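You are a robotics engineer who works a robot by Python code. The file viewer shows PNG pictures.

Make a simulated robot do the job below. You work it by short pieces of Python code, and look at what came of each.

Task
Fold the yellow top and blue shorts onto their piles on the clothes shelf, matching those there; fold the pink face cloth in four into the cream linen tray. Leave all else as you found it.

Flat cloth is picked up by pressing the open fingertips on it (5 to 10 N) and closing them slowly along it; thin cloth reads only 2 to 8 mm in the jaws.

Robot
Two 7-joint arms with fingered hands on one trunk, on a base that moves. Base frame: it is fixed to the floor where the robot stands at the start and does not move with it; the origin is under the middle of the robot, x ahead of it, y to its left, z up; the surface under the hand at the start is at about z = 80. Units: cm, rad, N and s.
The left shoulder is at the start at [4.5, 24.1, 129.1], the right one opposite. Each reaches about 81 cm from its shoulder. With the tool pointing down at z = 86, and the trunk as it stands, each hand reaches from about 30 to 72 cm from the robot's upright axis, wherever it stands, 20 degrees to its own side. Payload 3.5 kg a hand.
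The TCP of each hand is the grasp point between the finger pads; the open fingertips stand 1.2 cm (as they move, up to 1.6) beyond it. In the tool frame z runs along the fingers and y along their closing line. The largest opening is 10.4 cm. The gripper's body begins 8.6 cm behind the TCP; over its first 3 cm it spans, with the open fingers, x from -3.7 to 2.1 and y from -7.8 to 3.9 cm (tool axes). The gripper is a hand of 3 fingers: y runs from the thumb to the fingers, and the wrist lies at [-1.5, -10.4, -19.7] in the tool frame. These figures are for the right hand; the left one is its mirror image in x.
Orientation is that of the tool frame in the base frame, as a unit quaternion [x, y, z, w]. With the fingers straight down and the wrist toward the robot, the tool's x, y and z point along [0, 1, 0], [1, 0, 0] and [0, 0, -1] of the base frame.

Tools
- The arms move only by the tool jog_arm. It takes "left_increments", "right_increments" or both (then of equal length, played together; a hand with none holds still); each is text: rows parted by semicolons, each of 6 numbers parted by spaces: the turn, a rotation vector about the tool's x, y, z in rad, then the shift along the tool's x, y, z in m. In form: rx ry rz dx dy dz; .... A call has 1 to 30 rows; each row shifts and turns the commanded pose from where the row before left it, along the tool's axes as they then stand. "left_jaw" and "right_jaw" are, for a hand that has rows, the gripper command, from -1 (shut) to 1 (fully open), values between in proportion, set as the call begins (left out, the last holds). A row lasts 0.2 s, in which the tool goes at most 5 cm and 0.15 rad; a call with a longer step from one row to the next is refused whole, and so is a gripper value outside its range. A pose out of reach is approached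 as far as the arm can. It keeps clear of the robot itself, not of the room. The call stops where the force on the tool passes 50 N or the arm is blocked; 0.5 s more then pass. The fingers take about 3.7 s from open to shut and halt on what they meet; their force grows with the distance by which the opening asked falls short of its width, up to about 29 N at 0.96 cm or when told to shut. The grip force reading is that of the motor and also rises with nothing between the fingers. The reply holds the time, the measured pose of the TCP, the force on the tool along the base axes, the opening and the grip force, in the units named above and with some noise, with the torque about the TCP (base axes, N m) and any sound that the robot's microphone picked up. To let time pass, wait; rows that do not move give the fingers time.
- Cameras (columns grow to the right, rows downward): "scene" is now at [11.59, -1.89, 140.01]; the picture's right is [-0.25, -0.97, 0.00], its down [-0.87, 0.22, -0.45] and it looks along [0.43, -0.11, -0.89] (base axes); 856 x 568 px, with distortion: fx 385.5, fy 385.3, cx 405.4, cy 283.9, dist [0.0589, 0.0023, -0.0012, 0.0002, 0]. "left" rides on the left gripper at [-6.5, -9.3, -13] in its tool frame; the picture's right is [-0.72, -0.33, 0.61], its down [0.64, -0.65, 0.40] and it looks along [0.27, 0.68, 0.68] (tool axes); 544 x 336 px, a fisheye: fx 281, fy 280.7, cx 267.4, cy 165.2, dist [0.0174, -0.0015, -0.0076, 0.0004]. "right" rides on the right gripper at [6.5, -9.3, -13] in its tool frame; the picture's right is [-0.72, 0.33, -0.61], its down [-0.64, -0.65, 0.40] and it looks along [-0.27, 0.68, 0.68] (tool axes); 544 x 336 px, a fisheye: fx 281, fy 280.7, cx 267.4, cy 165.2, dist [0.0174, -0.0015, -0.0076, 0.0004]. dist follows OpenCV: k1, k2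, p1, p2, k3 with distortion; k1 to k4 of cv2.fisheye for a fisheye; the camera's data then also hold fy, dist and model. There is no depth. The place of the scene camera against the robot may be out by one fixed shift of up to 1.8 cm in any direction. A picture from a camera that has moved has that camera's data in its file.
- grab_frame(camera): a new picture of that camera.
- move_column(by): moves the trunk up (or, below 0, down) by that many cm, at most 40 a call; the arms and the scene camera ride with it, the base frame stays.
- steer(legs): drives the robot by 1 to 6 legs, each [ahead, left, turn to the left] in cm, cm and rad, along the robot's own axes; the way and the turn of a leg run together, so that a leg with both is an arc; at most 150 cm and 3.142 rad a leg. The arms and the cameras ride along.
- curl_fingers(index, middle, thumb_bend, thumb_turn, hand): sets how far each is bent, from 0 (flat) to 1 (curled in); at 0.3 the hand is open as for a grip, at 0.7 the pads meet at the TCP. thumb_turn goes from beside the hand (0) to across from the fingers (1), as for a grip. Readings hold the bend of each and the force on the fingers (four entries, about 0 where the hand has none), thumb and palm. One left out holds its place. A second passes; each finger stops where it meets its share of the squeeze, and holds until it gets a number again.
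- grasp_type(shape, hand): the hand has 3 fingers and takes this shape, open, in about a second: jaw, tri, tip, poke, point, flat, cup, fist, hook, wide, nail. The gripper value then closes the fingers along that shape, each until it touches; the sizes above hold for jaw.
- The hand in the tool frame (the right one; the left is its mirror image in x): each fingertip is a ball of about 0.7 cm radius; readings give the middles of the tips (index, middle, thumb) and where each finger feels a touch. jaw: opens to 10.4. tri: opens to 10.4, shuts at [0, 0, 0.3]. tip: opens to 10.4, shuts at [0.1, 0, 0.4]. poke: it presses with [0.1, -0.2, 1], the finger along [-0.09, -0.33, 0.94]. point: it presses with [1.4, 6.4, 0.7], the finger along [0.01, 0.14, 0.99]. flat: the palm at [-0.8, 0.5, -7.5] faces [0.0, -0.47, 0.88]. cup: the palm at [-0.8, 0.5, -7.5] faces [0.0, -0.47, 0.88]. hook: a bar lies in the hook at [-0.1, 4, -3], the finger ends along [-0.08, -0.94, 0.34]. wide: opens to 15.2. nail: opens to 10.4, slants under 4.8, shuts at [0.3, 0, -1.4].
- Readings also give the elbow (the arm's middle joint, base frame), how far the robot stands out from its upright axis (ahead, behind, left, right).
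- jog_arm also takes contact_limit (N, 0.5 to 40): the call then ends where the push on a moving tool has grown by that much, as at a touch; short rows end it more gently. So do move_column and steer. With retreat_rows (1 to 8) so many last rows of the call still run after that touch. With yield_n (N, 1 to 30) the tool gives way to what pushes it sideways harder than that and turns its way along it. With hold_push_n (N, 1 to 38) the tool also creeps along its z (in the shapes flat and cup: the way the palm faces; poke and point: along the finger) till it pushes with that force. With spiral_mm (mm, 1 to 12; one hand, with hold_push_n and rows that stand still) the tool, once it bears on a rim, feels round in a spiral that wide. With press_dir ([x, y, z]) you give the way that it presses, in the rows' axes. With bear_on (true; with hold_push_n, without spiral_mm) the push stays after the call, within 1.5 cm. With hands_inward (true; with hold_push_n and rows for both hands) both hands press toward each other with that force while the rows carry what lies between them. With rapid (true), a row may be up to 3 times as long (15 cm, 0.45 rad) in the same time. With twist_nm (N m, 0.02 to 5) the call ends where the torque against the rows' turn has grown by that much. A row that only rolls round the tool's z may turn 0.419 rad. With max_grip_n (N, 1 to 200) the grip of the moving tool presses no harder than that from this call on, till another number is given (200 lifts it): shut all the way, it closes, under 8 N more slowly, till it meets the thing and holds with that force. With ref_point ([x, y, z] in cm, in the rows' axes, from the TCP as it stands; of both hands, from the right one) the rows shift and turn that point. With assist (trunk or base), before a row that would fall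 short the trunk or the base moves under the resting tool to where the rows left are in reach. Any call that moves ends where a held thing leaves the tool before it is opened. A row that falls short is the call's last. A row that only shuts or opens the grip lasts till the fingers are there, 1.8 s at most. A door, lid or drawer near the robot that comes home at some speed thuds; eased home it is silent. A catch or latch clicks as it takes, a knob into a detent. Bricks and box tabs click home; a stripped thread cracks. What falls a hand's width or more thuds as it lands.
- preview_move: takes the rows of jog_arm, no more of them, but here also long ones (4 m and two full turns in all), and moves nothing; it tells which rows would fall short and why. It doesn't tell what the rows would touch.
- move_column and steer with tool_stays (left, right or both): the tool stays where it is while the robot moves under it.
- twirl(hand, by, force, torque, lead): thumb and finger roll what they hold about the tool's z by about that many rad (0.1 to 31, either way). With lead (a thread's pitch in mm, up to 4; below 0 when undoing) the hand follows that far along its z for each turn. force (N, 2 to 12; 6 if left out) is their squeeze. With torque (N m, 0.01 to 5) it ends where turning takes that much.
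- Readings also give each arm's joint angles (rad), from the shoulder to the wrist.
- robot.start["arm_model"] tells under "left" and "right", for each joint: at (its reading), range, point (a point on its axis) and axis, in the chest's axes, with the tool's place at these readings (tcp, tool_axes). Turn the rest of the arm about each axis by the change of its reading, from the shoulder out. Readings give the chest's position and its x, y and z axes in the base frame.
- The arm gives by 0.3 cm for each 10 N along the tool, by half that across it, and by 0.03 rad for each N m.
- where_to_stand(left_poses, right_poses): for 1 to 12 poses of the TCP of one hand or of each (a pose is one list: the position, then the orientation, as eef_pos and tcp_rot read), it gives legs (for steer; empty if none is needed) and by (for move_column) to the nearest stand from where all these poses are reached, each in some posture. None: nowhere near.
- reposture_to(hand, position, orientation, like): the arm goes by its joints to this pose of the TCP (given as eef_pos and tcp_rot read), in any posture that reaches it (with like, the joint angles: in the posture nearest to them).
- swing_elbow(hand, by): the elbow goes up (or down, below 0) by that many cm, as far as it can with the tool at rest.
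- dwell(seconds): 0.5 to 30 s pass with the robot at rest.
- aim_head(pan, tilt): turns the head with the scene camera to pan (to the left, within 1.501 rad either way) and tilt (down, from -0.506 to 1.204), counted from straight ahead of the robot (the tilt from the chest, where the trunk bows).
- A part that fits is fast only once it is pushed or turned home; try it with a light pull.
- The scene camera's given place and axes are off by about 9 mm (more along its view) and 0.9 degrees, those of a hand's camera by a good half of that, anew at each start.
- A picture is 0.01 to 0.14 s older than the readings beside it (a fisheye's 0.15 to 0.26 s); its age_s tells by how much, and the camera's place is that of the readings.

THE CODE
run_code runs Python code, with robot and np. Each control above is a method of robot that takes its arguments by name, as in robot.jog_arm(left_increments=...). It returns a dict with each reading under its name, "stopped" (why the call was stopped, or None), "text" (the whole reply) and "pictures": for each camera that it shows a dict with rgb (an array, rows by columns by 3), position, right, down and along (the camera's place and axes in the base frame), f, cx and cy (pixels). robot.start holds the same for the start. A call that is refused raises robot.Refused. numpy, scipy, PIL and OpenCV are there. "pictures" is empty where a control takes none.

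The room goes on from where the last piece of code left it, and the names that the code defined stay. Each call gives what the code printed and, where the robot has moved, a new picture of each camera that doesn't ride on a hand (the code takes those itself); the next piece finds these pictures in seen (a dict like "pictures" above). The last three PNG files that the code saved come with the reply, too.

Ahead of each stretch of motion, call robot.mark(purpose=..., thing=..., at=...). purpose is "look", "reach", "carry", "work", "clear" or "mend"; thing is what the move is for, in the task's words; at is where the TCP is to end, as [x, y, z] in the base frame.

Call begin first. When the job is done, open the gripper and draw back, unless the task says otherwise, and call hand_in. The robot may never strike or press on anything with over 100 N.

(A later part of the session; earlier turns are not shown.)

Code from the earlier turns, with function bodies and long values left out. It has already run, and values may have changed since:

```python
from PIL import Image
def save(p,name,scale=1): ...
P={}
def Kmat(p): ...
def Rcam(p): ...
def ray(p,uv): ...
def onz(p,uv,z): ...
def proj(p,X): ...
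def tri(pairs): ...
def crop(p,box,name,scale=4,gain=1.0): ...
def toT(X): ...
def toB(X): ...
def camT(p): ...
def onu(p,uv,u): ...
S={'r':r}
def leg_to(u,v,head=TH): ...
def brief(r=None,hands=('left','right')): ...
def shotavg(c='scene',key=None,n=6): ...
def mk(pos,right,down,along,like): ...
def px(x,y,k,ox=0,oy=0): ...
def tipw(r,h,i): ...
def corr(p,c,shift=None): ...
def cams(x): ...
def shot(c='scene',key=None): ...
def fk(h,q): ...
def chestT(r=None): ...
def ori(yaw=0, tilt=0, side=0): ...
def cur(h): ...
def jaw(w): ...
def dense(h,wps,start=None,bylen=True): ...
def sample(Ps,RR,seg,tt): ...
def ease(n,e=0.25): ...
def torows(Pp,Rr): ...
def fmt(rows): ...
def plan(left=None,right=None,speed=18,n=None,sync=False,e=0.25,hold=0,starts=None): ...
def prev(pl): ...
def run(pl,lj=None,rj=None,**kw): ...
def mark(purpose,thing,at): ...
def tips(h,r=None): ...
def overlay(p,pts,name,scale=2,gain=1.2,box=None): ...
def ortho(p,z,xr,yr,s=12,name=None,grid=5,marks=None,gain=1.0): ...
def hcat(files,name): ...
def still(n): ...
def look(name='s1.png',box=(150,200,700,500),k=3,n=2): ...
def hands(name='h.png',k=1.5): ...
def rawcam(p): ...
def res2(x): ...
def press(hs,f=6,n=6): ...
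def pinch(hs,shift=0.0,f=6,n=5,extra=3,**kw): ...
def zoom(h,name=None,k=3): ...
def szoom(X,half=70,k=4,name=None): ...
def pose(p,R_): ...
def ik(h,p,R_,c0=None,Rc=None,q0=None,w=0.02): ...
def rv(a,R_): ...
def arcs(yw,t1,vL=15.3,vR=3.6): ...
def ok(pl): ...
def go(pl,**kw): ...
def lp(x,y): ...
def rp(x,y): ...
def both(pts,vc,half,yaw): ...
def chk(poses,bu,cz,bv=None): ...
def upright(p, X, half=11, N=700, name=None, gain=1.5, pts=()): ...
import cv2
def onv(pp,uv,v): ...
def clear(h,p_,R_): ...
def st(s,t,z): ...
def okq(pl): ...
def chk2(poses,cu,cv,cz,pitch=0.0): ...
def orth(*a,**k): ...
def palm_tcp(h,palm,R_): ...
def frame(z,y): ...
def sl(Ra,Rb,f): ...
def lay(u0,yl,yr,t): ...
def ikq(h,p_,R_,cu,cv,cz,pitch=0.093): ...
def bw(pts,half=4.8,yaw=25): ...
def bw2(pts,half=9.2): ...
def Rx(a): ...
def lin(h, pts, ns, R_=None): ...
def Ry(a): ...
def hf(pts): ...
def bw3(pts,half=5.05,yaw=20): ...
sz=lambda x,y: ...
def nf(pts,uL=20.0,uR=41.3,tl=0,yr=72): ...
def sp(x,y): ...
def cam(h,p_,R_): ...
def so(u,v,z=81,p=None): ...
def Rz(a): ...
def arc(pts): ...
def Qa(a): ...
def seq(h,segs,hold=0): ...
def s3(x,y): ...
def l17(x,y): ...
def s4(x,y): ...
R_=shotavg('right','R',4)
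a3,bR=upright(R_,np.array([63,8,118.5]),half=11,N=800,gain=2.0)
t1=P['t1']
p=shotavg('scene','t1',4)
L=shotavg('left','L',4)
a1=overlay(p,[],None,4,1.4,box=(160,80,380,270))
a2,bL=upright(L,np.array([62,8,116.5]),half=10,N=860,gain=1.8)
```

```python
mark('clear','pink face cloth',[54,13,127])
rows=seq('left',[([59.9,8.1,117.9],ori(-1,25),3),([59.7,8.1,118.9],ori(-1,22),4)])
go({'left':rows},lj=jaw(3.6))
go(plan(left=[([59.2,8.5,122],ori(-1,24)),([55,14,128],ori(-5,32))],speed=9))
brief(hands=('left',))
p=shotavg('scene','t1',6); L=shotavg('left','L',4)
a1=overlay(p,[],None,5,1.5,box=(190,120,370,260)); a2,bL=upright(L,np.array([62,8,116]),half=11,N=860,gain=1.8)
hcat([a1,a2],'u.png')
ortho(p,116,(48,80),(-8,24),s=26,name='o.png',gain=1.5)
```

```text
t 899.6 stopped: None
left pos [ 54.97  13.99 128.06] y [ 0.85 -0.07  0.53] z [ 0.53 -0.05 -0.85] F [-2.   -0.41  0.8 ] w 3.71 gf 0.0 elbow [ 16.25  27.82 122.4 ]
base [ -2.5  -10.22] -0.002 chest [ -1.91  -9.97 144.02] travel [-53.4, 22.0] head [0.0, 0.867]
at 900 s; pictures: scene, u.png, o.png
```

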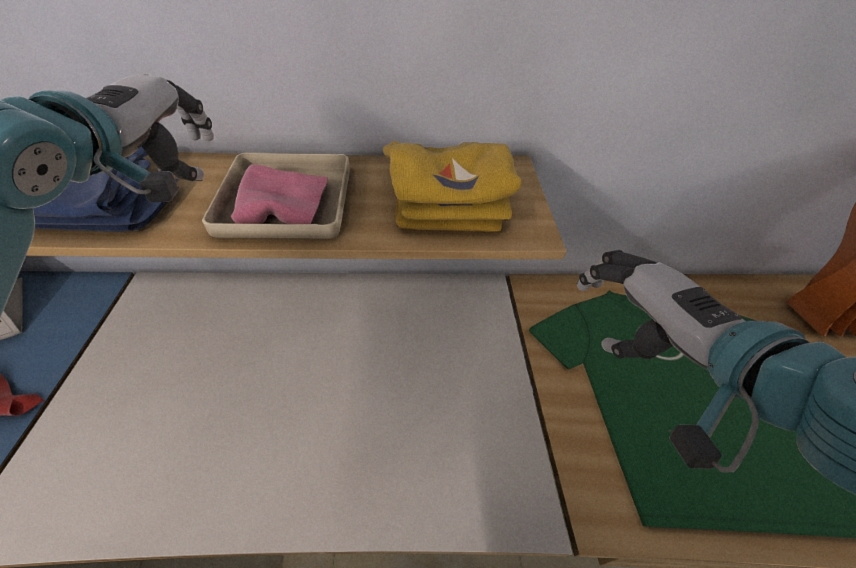

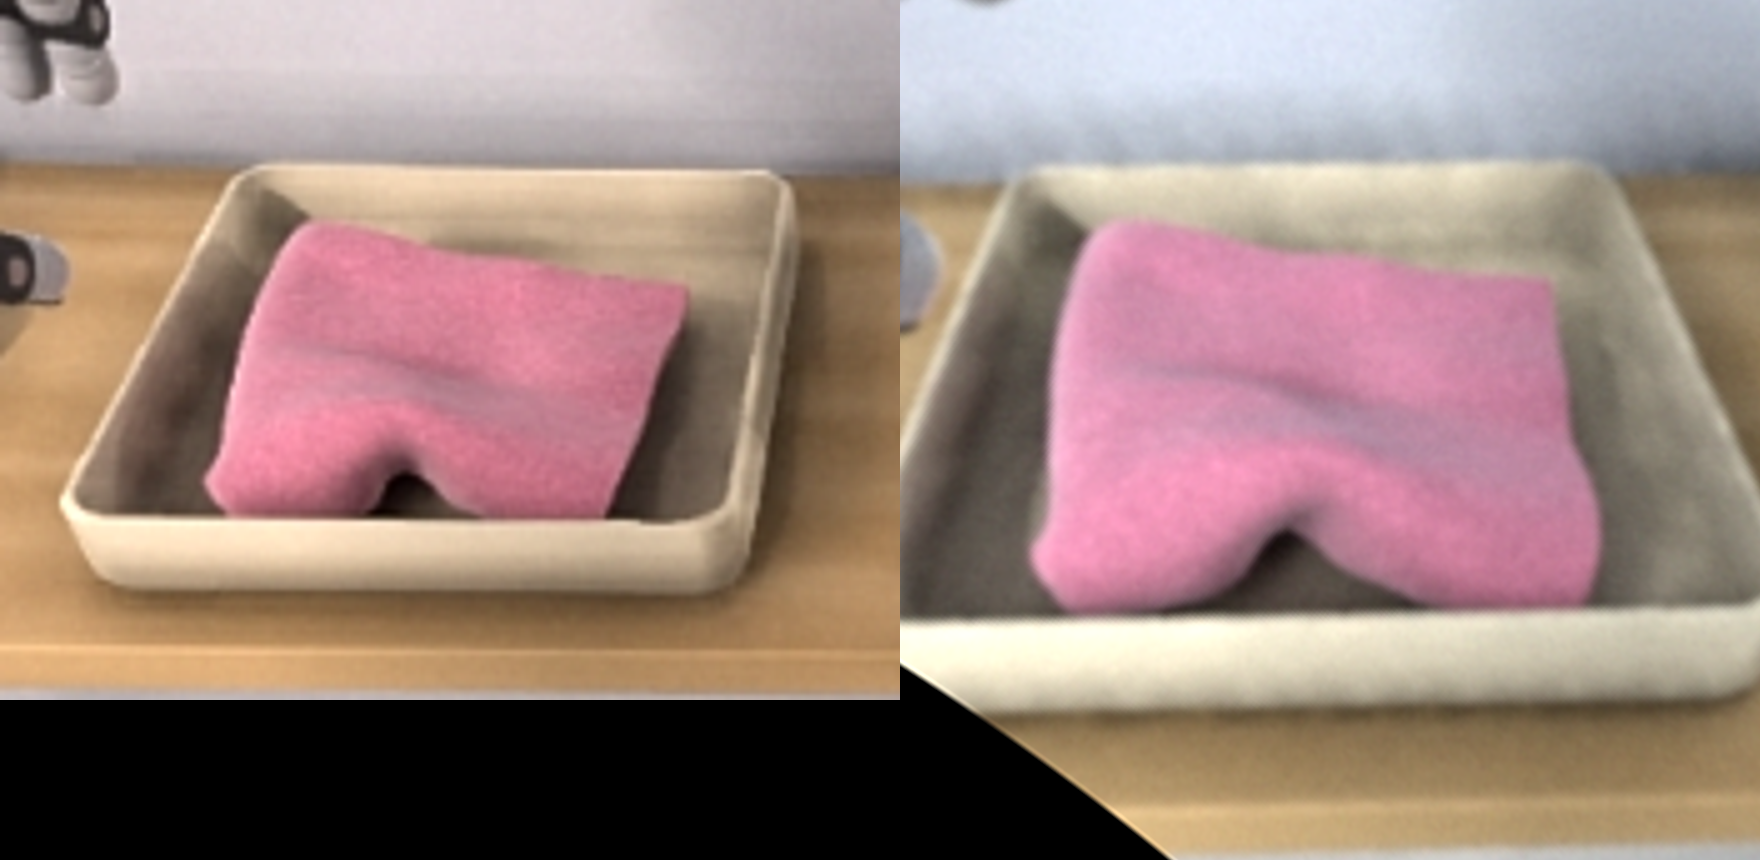

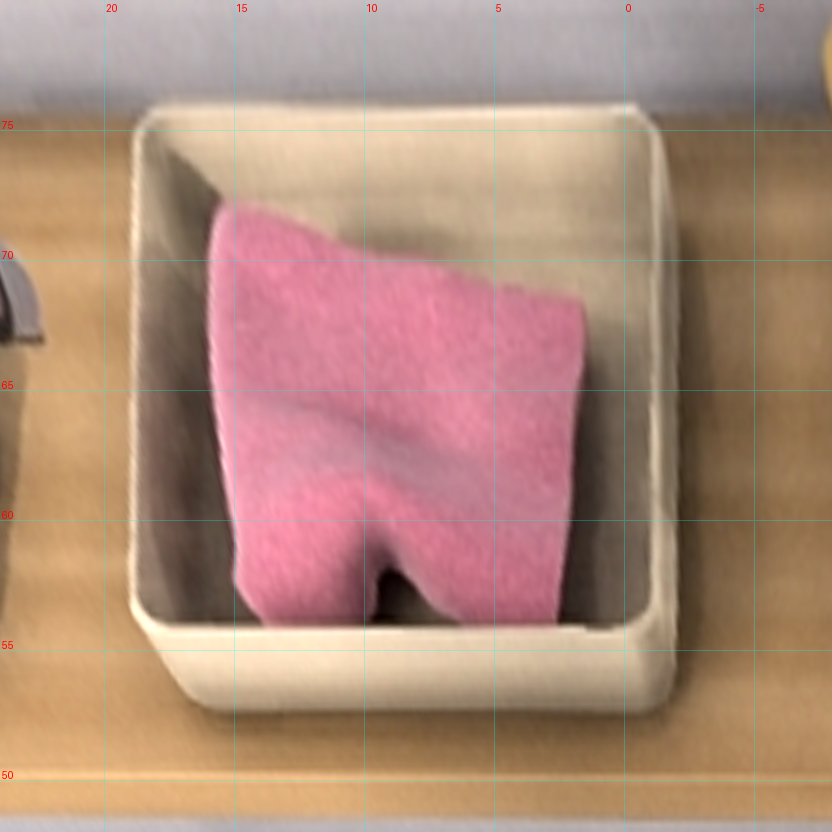

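```python
t1=P['t1']
def s5(x,y): return (190+x/5-.5,120+y/5-.5)
for n_,a,b in [('far right',(688,287),(1551,281)),('far left top',(325,222),(1133,219)),('tunnel apex',(404,473),(1288,531)),('front left tip',(205,483),(1031,553)),('hump front',(400,405),(1295,440)),('far mid',(525,262),(1370,255)),('valley',(390,362),(1270,385))]:
    print(n_,tri([(t1,s5(*a)),(L,bL(b[0]-900,b[1]))]))
print(L['position'],t1['position'])
a1=overlay(t1,[],None,9,2.0,box=(222,155,338,232))
a2,_=upright(L,np.array([62,8,116]),half=8,N=900,gain=2.2)
hcat([a1,a2],'u.png')
```

```text
far right (array([ 67.59,   1.4 , 116.69]), [0.14, 0.14])
far left top (array([ 68.74,  13.46, 118.27]), [0.14, 0.14])
tunnel apex (array([ 58.23,   9.09, 116.02]), [0.08, 0.08])
front left tip (array([ 57.51,  14.85, 116.16]), [0.12, 0.12])
hump front (array([ 59.06,   8.88, 118.01]), [0.11, 0.11])
far mid (array([ 67.48,   6.7 , 117.69]), [0.16, 0.16])
valley (array([ 60.65,   9.44, 118.4 ]), [0.08, 0.08])
[ 39.76   8.59 134.34] [  9.89 -11.47 154.48]
at 900 s; pictures: u.png
```

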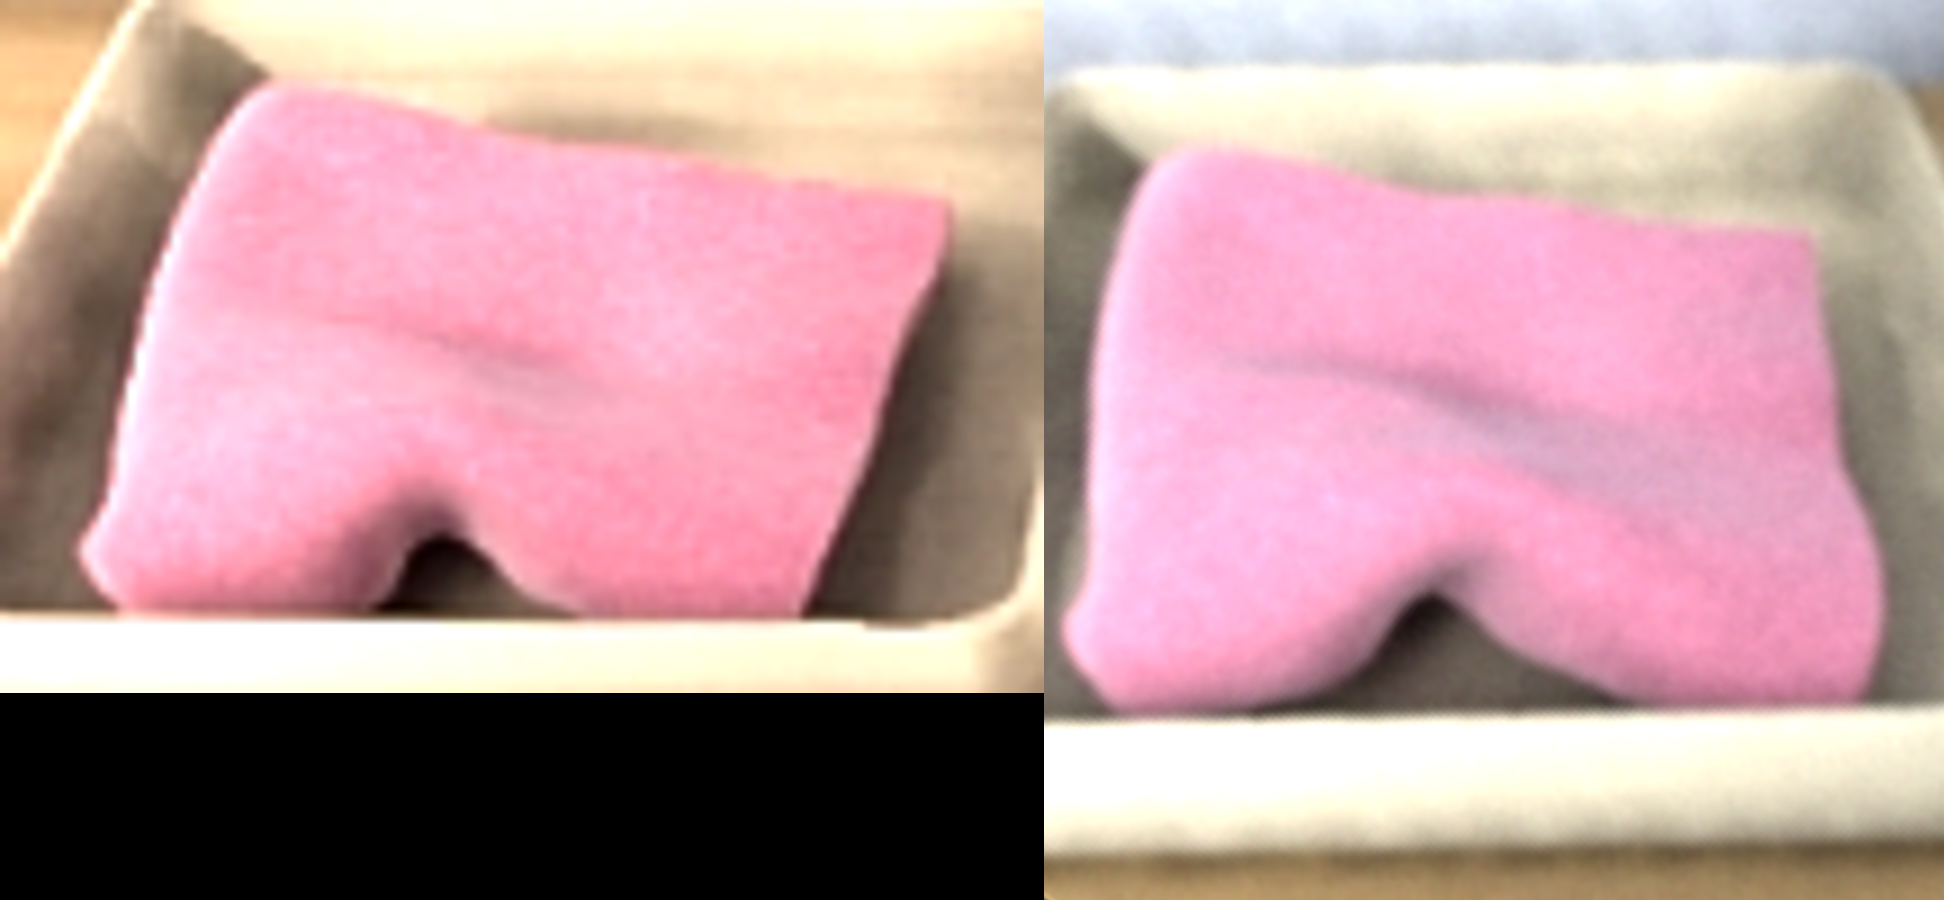

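```python
RP=ori(-4,6)
mark('work','pink face cloth',[62.7,8.7,116.4])
W=[([60.5,10,124],ori(-4,12)),([62.8,8.7,120.6],RP)]
print(okq(plan(left=W+[([62.7,8.7,116.3],RP)],n=20)))
go(plan(left=W,speed=10),lj=jaw(5.2))
go({'left':lin('left',[[62.7,8.7,116.4]],[9])},contact_limit=4)
brief(hands=('left',)); print(tips('left'),S['r']['left_finger forces'])
p=shotavg('scene','t1',4); L=shotavg('left','L',4)
a1=overlay(p,[],None,5,1.5,box=(190,120,370,260)); a2,bL=upright(L,np.array([62,8,116]),half=10,N=860,gain=1.6)
hcat([a1,a2],'u.png')
```

```text
True
t 904.6 stopped: stopped in row 9 (left hand): the force on the tool changed by as much as was asked; the commanded pose now lies on the row's line, as far along as the tool got
left pos [ 62.7    8.68 117.1 ] y [ 0.99 -0.07  0.11] z [ 0.1  -0.01 -0.99] F [0.42 0.29 2.6 ] w 5.15 gf 0.0 elbow [ 24.9   19.43 127.5 ]
base [ -2.5  -10.22] -0.002 chest [ -1.96  -9.96 144.02] travel [-53.4, 22.0] head [0.0, 0.867]
[[ 66.06   7.86 117.08]
 [ 66.1    9.55 117.08]
 [ 59.31   8.92 116.48]] [0.0, 0.0, 0.0, 0.0, 0.0, 0.1]
at 905 s; pictures: scene, u.png
```

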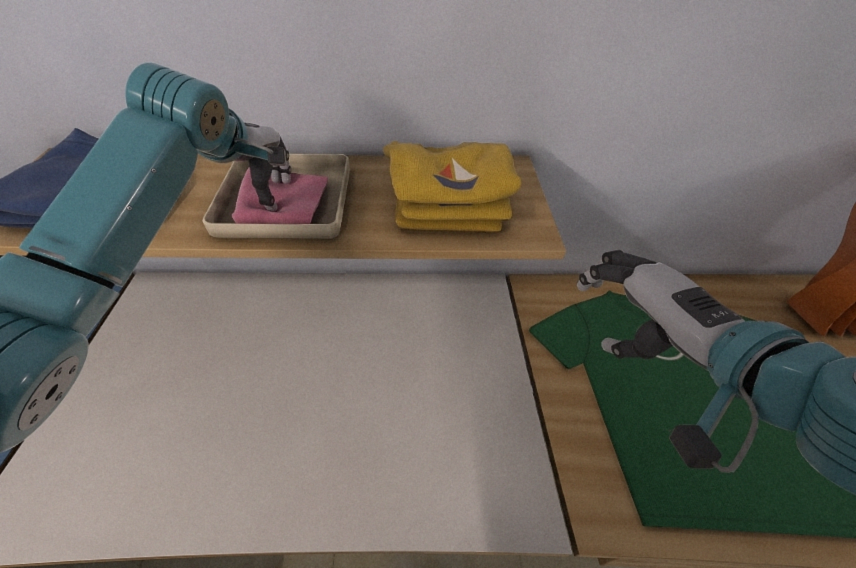

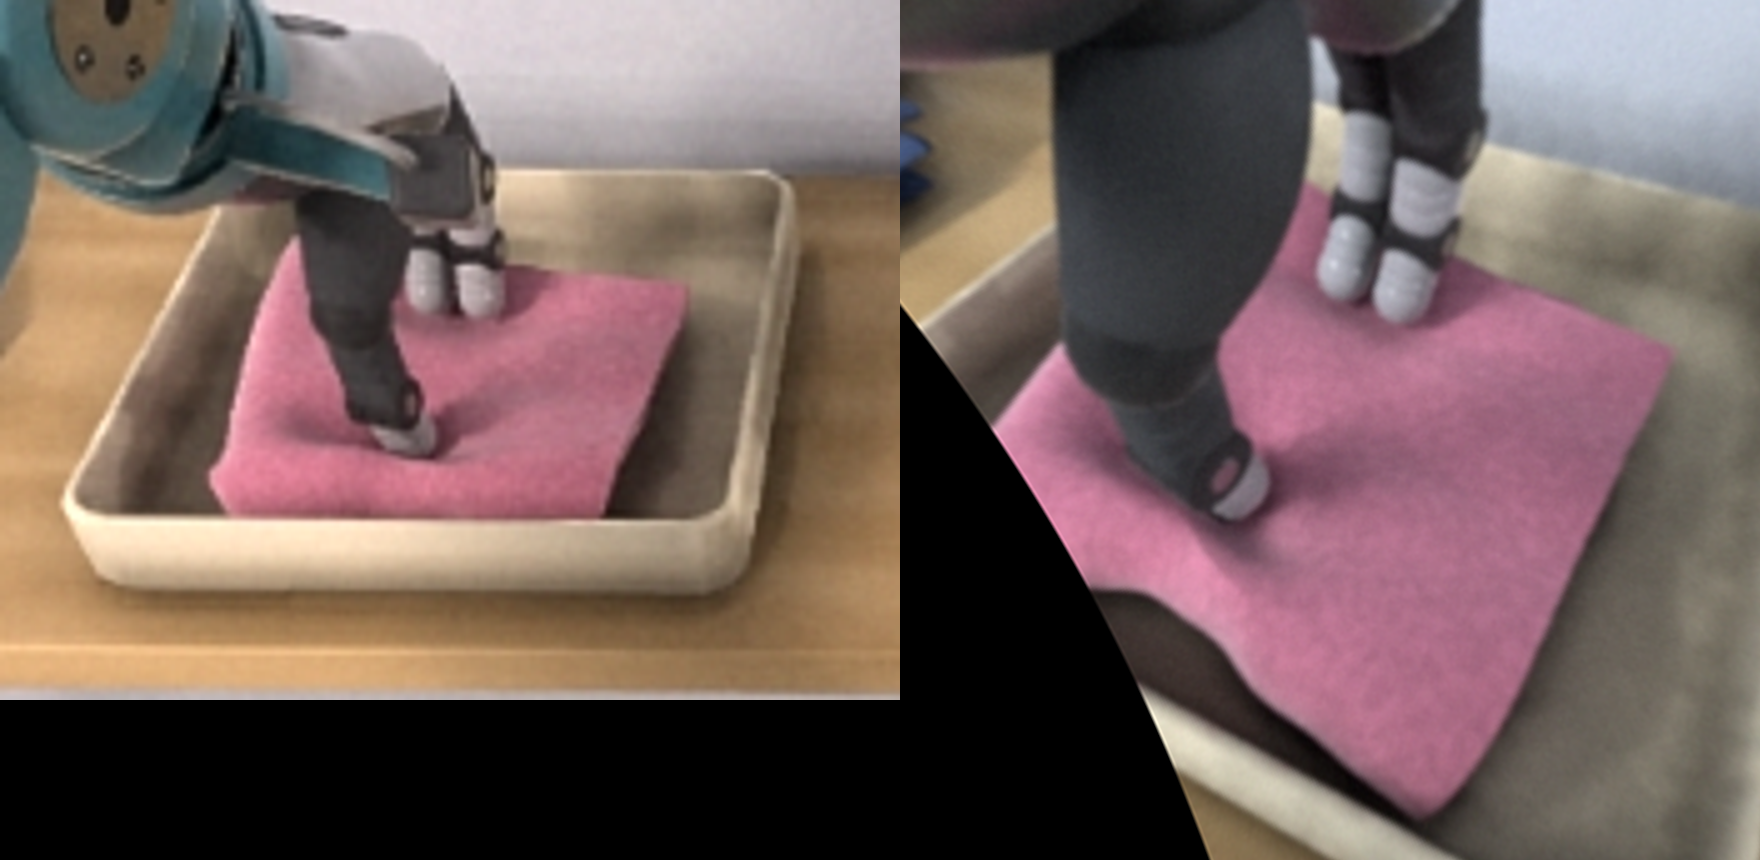

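```python
rows=seq('left',[([62.7,8.7,116.9],ori(-4,1),3)],hold=4)
S['r']=robot.jog_arm(left_increments=fmt(rows),hold_push_n=5)
brief(hands=('left',)); print(tips('left'),S['r']['left_finger forces'])
p=shotavg('scene','t1',4); L=shotavg('left','L',4)
a1=overlay(p,[],None,5,1.5,box=(190,120,370,260)); a2,bL=upright(L,np.array([62,8,116]),half=11,N=860,gain=1.6)
hcat([a1,a2],'u.png')
```

```text
t 906.4 stopped: None
left pos [ 62.77   8.7  116.86] y [ 1.   -0.07  0.02] z [ 0.02  0.   -1.  ] F [0.54 0.77 4.5 ] w 5.15 gf 0.0 elbow [ 26.05  18.51 129.1 ]
base [ -2.5  -10.22] -0.002 chest [ -1.97  -9.98 144.03] travel [-53.4, 22.0] head [0.0, 0.867]
[[ 66.12   7.9  116.56]
 [ 66.15   9.59 116.57]
 [ 59.39   8.95 116.56]] [0.0, 0.1, 0.1, 0.1, 0.0, 0.1]
at 906 s; pictures: scene, u.png
```

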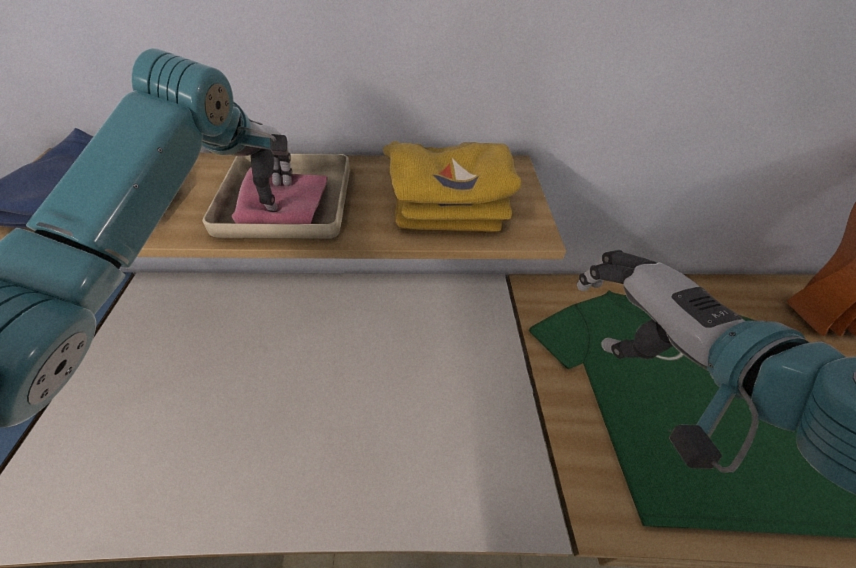

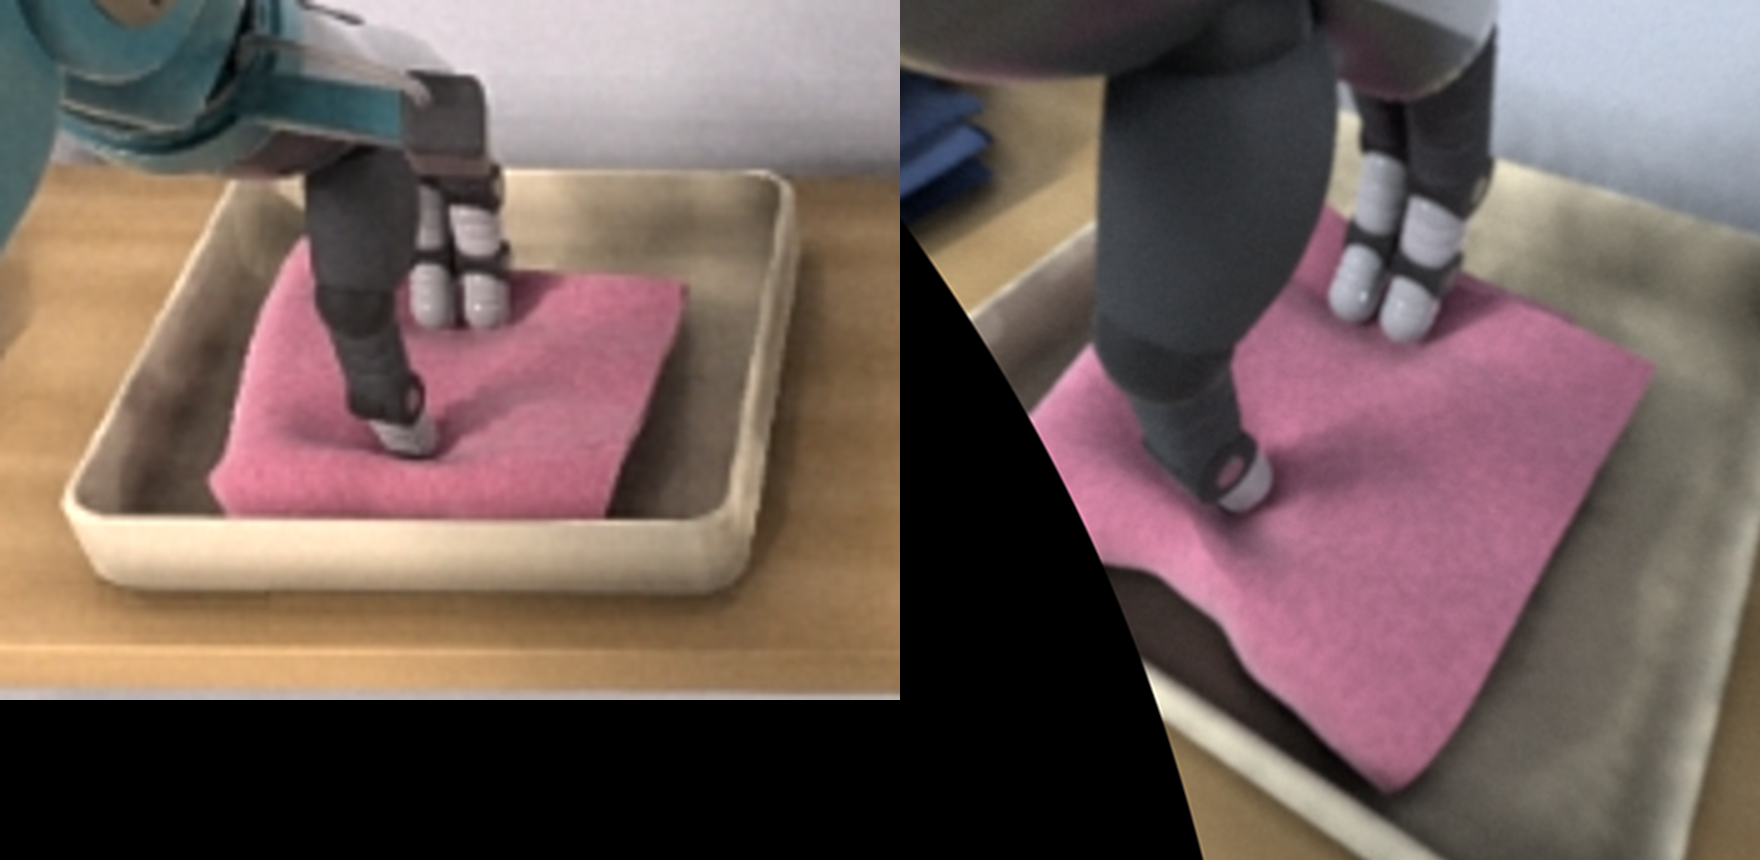

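```python
mark('clear','pink face cloth',[56,13,127])
go(plan(left=[([62.6,8.8,120.5],ori(-4,4)),([56.5,13,127],ori(-5,24))],speed=9))
brief(hands=('left',))
p=shotavg('scene','t2',6); L=shotavg('left','L',4)
a1=overlay(p,[],None,5,1.5,box=(190,120,370,260)); a2,bL=upright(L,np.array([62,8,116]),half=11,N=860,gain=1.7)
hcat([a1,a2],'u.png')
ortho(p,116,(48,80),(-8,24),s=26,name='o.png',gain=1.5)
```

```text
t 908.7 stopped: None
left pos [ 56.48  13.   126.75] y [ 0.91 -0.08  0.4 ] z [ 0.4  -0.04 -0.91] F [0.83 0.35 0.2 ] w 5.3 gf 0.0 elbow [ 19.14  26.12 123.8 ]
base [ -2.5  -10.22] -0.002 chest [ -1.93  -9.97 144.02] travel [-53.4, 22.0] head [0.0, 0.867]
at 909 s; pictures: scene, u.png, o.png
```

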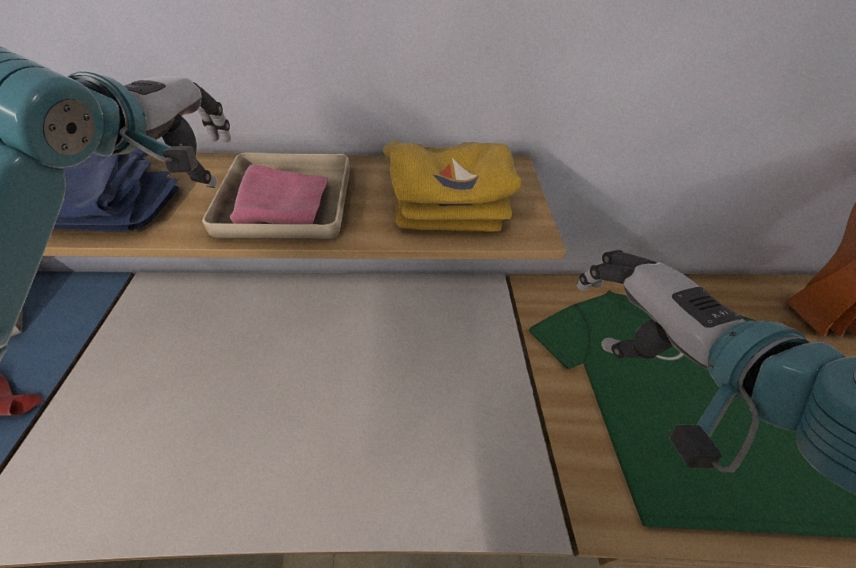

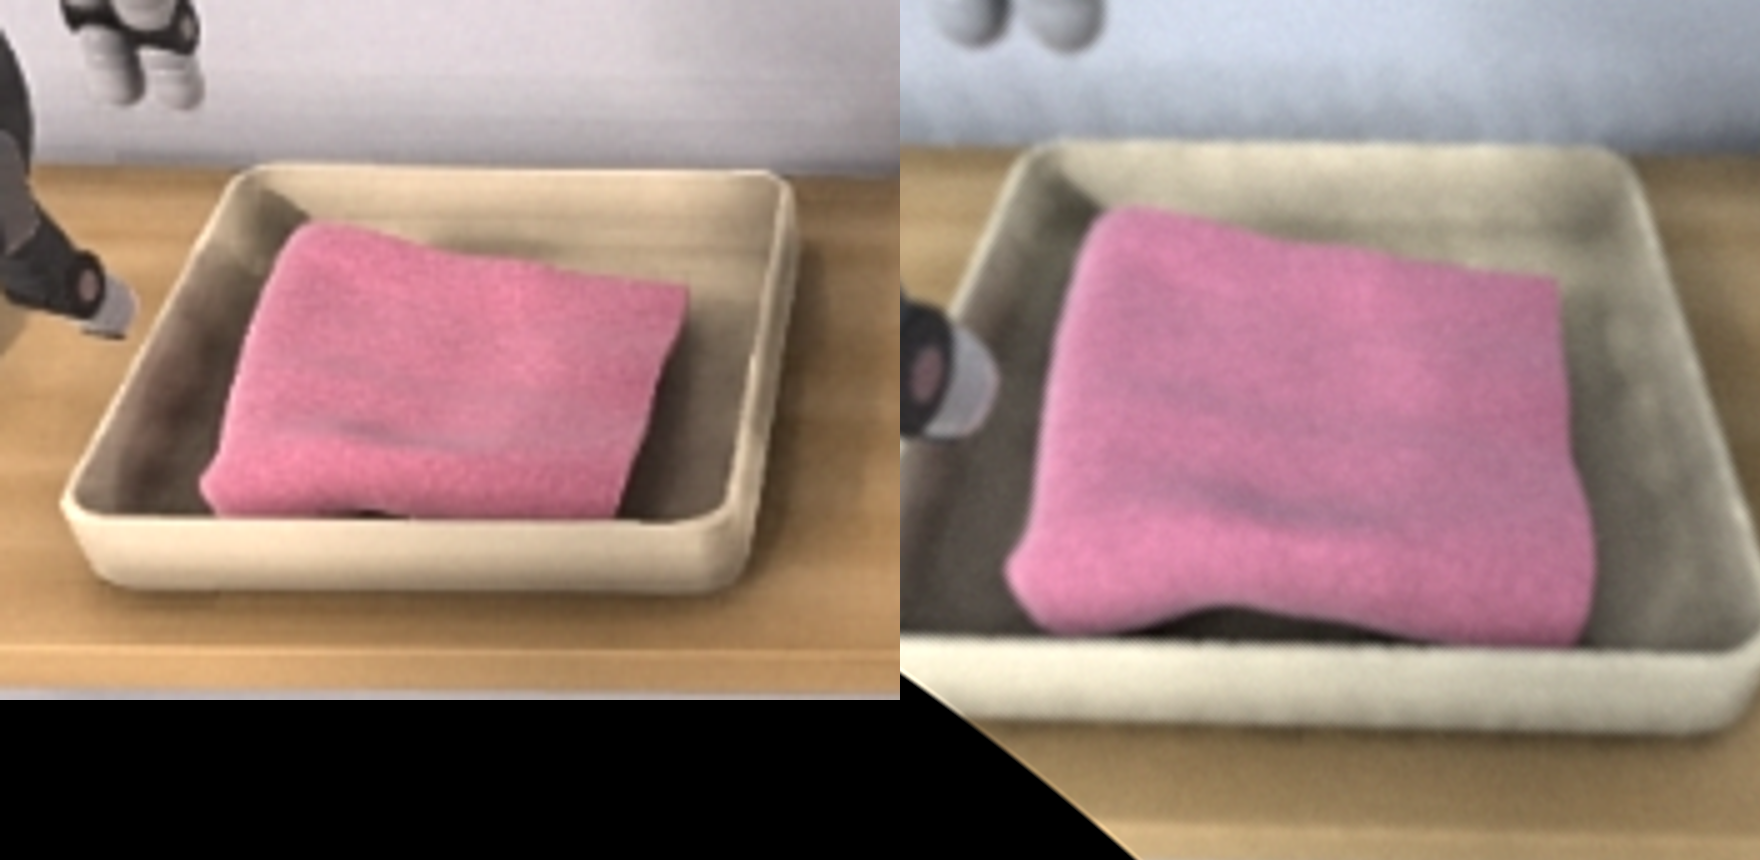

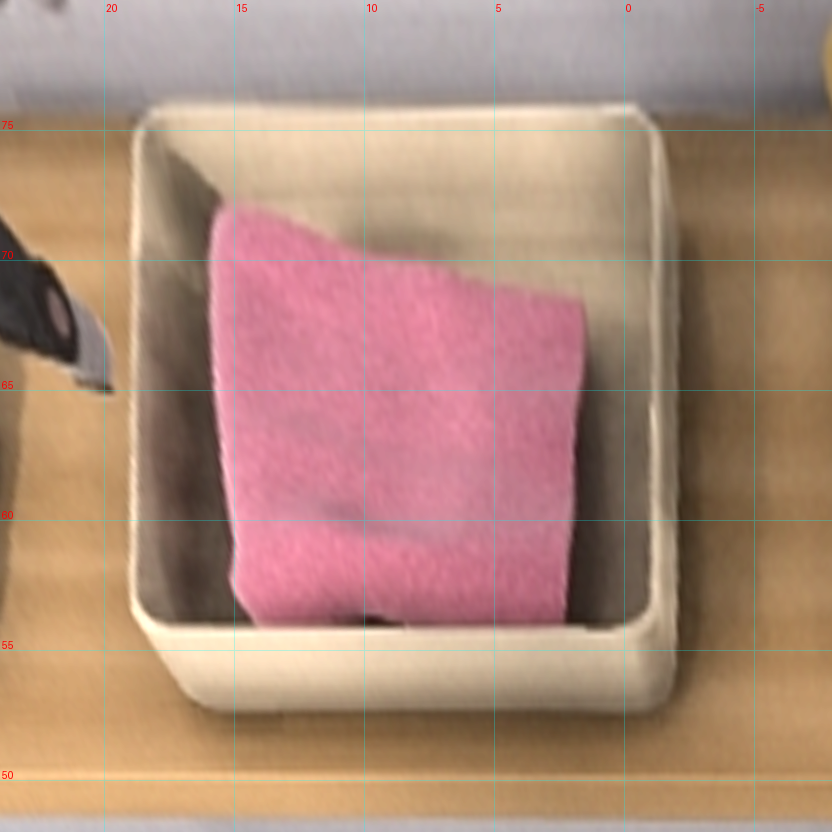

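```python
p=shotavg('scene','t2',16); L=shotavg('left','L',10)
def gam(p,box,scale,g=0.55,gain=1.25):
    a=p['rgb'][box[1]:box[3],box[0]:box[2]].astype(float)/255
    a=np.clip(a**g*gain,0,1); 
    hsv=cv2.cvtColor((a*255).astype(np.uint8),cv2.COLOR_RGB2HSV).astype(float); hsv[...,1]=np.clip(hsv[...,1]*2.0,0,255)
    a=cv2.cvtColor(hsv.astype(np.uint8),cv2.COLOR_HSV2RGB)
    return Image.fromarray(a).resize((int(a.shape[1]*scale),int(a.shape[0]*scale)),Image.BICUBIC)
a1=gam(p,(280,155,355,235),11)
uv=proj(L,np.array([62,5,116.]))[0].astype(int); print(uv)
a2=gam(L,(uv[0]-75,uv[1]-75,min(uv[0]+75,544),min(uv[1]+75,336)),5.8)
hcat([a1,a2],'u.png')
```

```text
[403 197]
at 909 s; pictures: u.png
```

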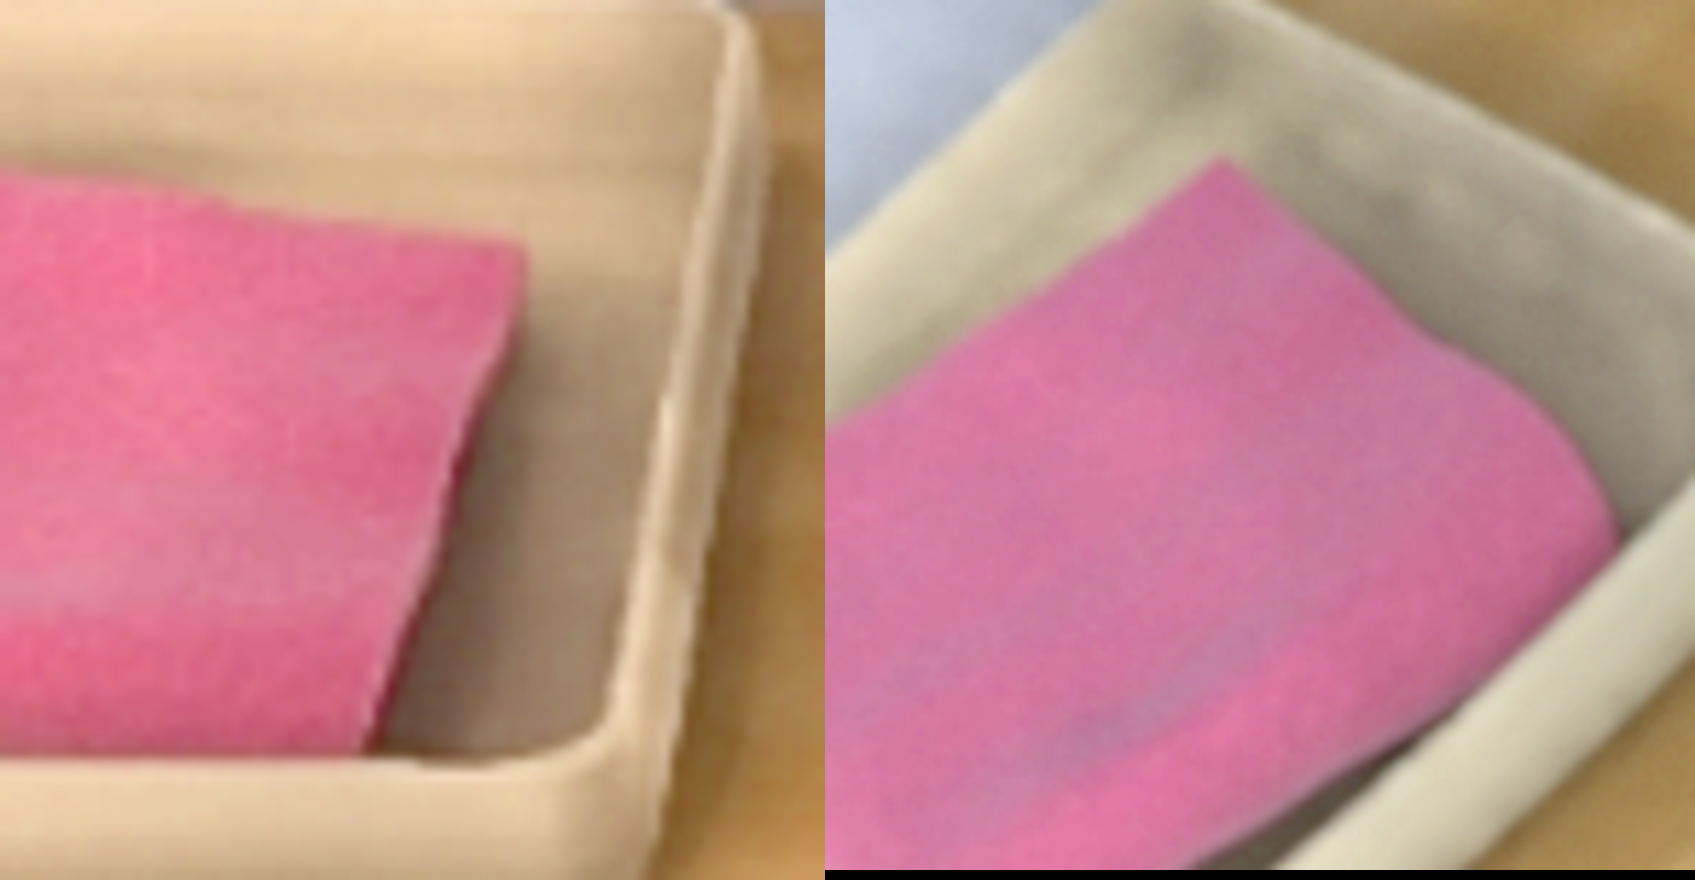

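```python
def s11(x,y): return (280+x/11-.5,155+y/11-.5)
print('bottom edge',[onz(p,s11(x,y),114.4)[0] for x,y in [(383,735),(415,640),(442,570),(470,470),(495,395),(515,335)]])
print('top edge',[onz(p,s11(x,y),z)[0] for x,y,z in [(365,735,116.3),(432,540,117.2),(525,245,116.4)]])
ortho(p,120,(45,85),(-45,60),s=16,name='o.png',gain=1.5)
```

```text
bottom edge [array([ 58.4 ,   2.62, 114.4 ]), array([ 60.59,   2.47, 114.4 ]), array([ 62.27,   2.3 , 114.4 ]), array([ 64.77,   2.21, 114.4 ]), array([ 66.72,   2.08, 114.4 ]), array([ 68.34,   1.97, 114.4 ])]
top edge [array([ 56.1,   2.2, 116.3]), array([ 59.29,   1.57, 117.2 ]), array([ 67.81,   1.44, 116.4 ])]
at 909 s; pictures: o.png
```

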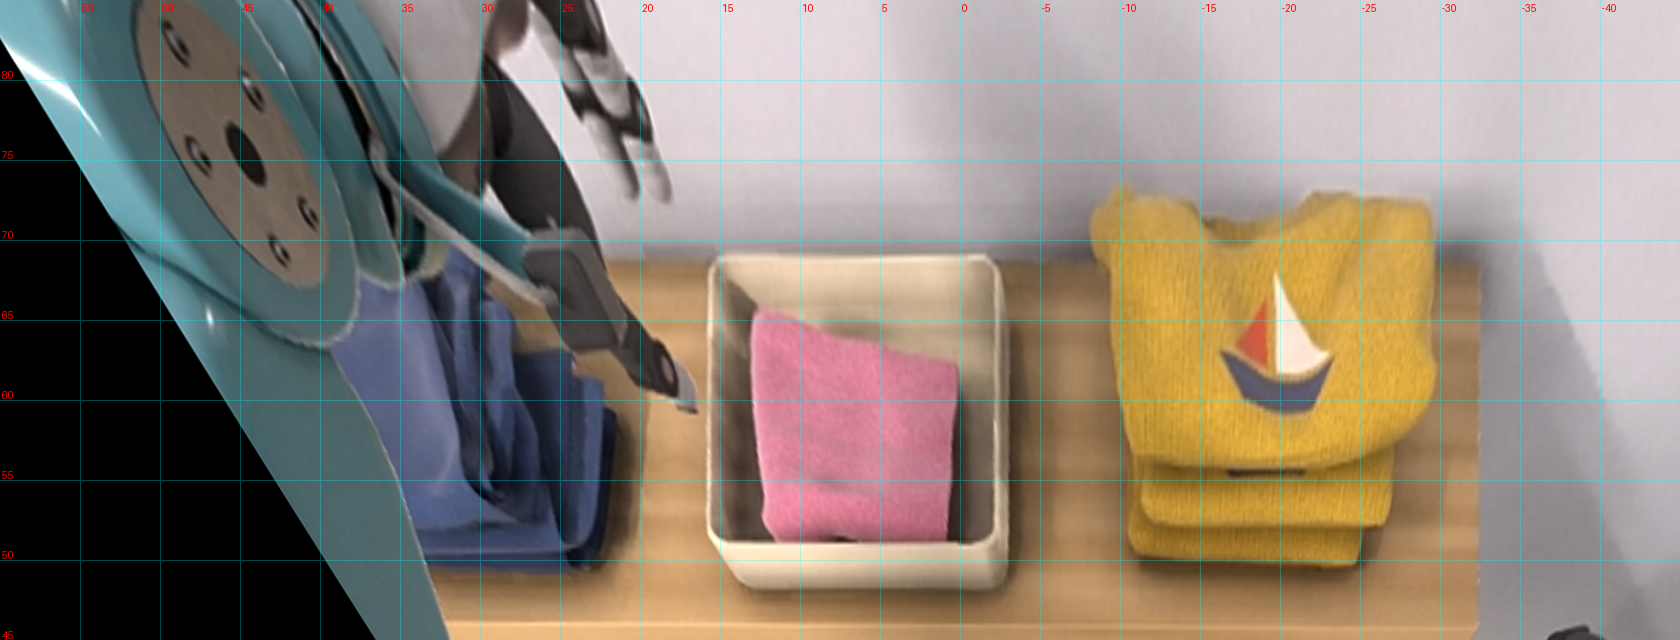

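```python
mark('clear','pink face cloth',[37,16,112])
pl=plan(left=[([45,14.5,125],ori(-7,30)),([37,16,112],ori(-12,30))],speed=14)
pl['right']=np.zeros_like(pl['left'])
go(pl,lj=1.0,rj=1.0)
brief()
p=shotavg('scene','f',8)
overlay(p,[],'s.png',3,1.5,box=(0,90,600,280))
ortho(p,119,(45,85),(-45,60),s=16,name='o.png',gain=1.7)
```

```text
t 911.7 stopped: None
left pos [ 36.92  16.11 112.02] y [ 0.85 -0.18  0.5 ] z [ 0.49 -0.1  -0.87] F [ 0.84 -0.19  0.5 ] w 10.18 gf 0.0 elbow [ -7.23  31.47 120.2 ]
right pos [ 37.74 -34.84 117.5 ] y [0.83 0.23 0.5 ] z [ 0.48  0.13 -0.87] F [-1.21 -0.73  1.4 ] w 9.79 gf 0.1 elbow [  6.4  -63.41 140.  ]
base [ -2.5  -10.22] -0.002 chest [ -1.93  -9.96 144.03] travel [-53.4, 22.0] head [0.0, 0.867]
at 914 s; pictures: scene, s.png, o.png
```

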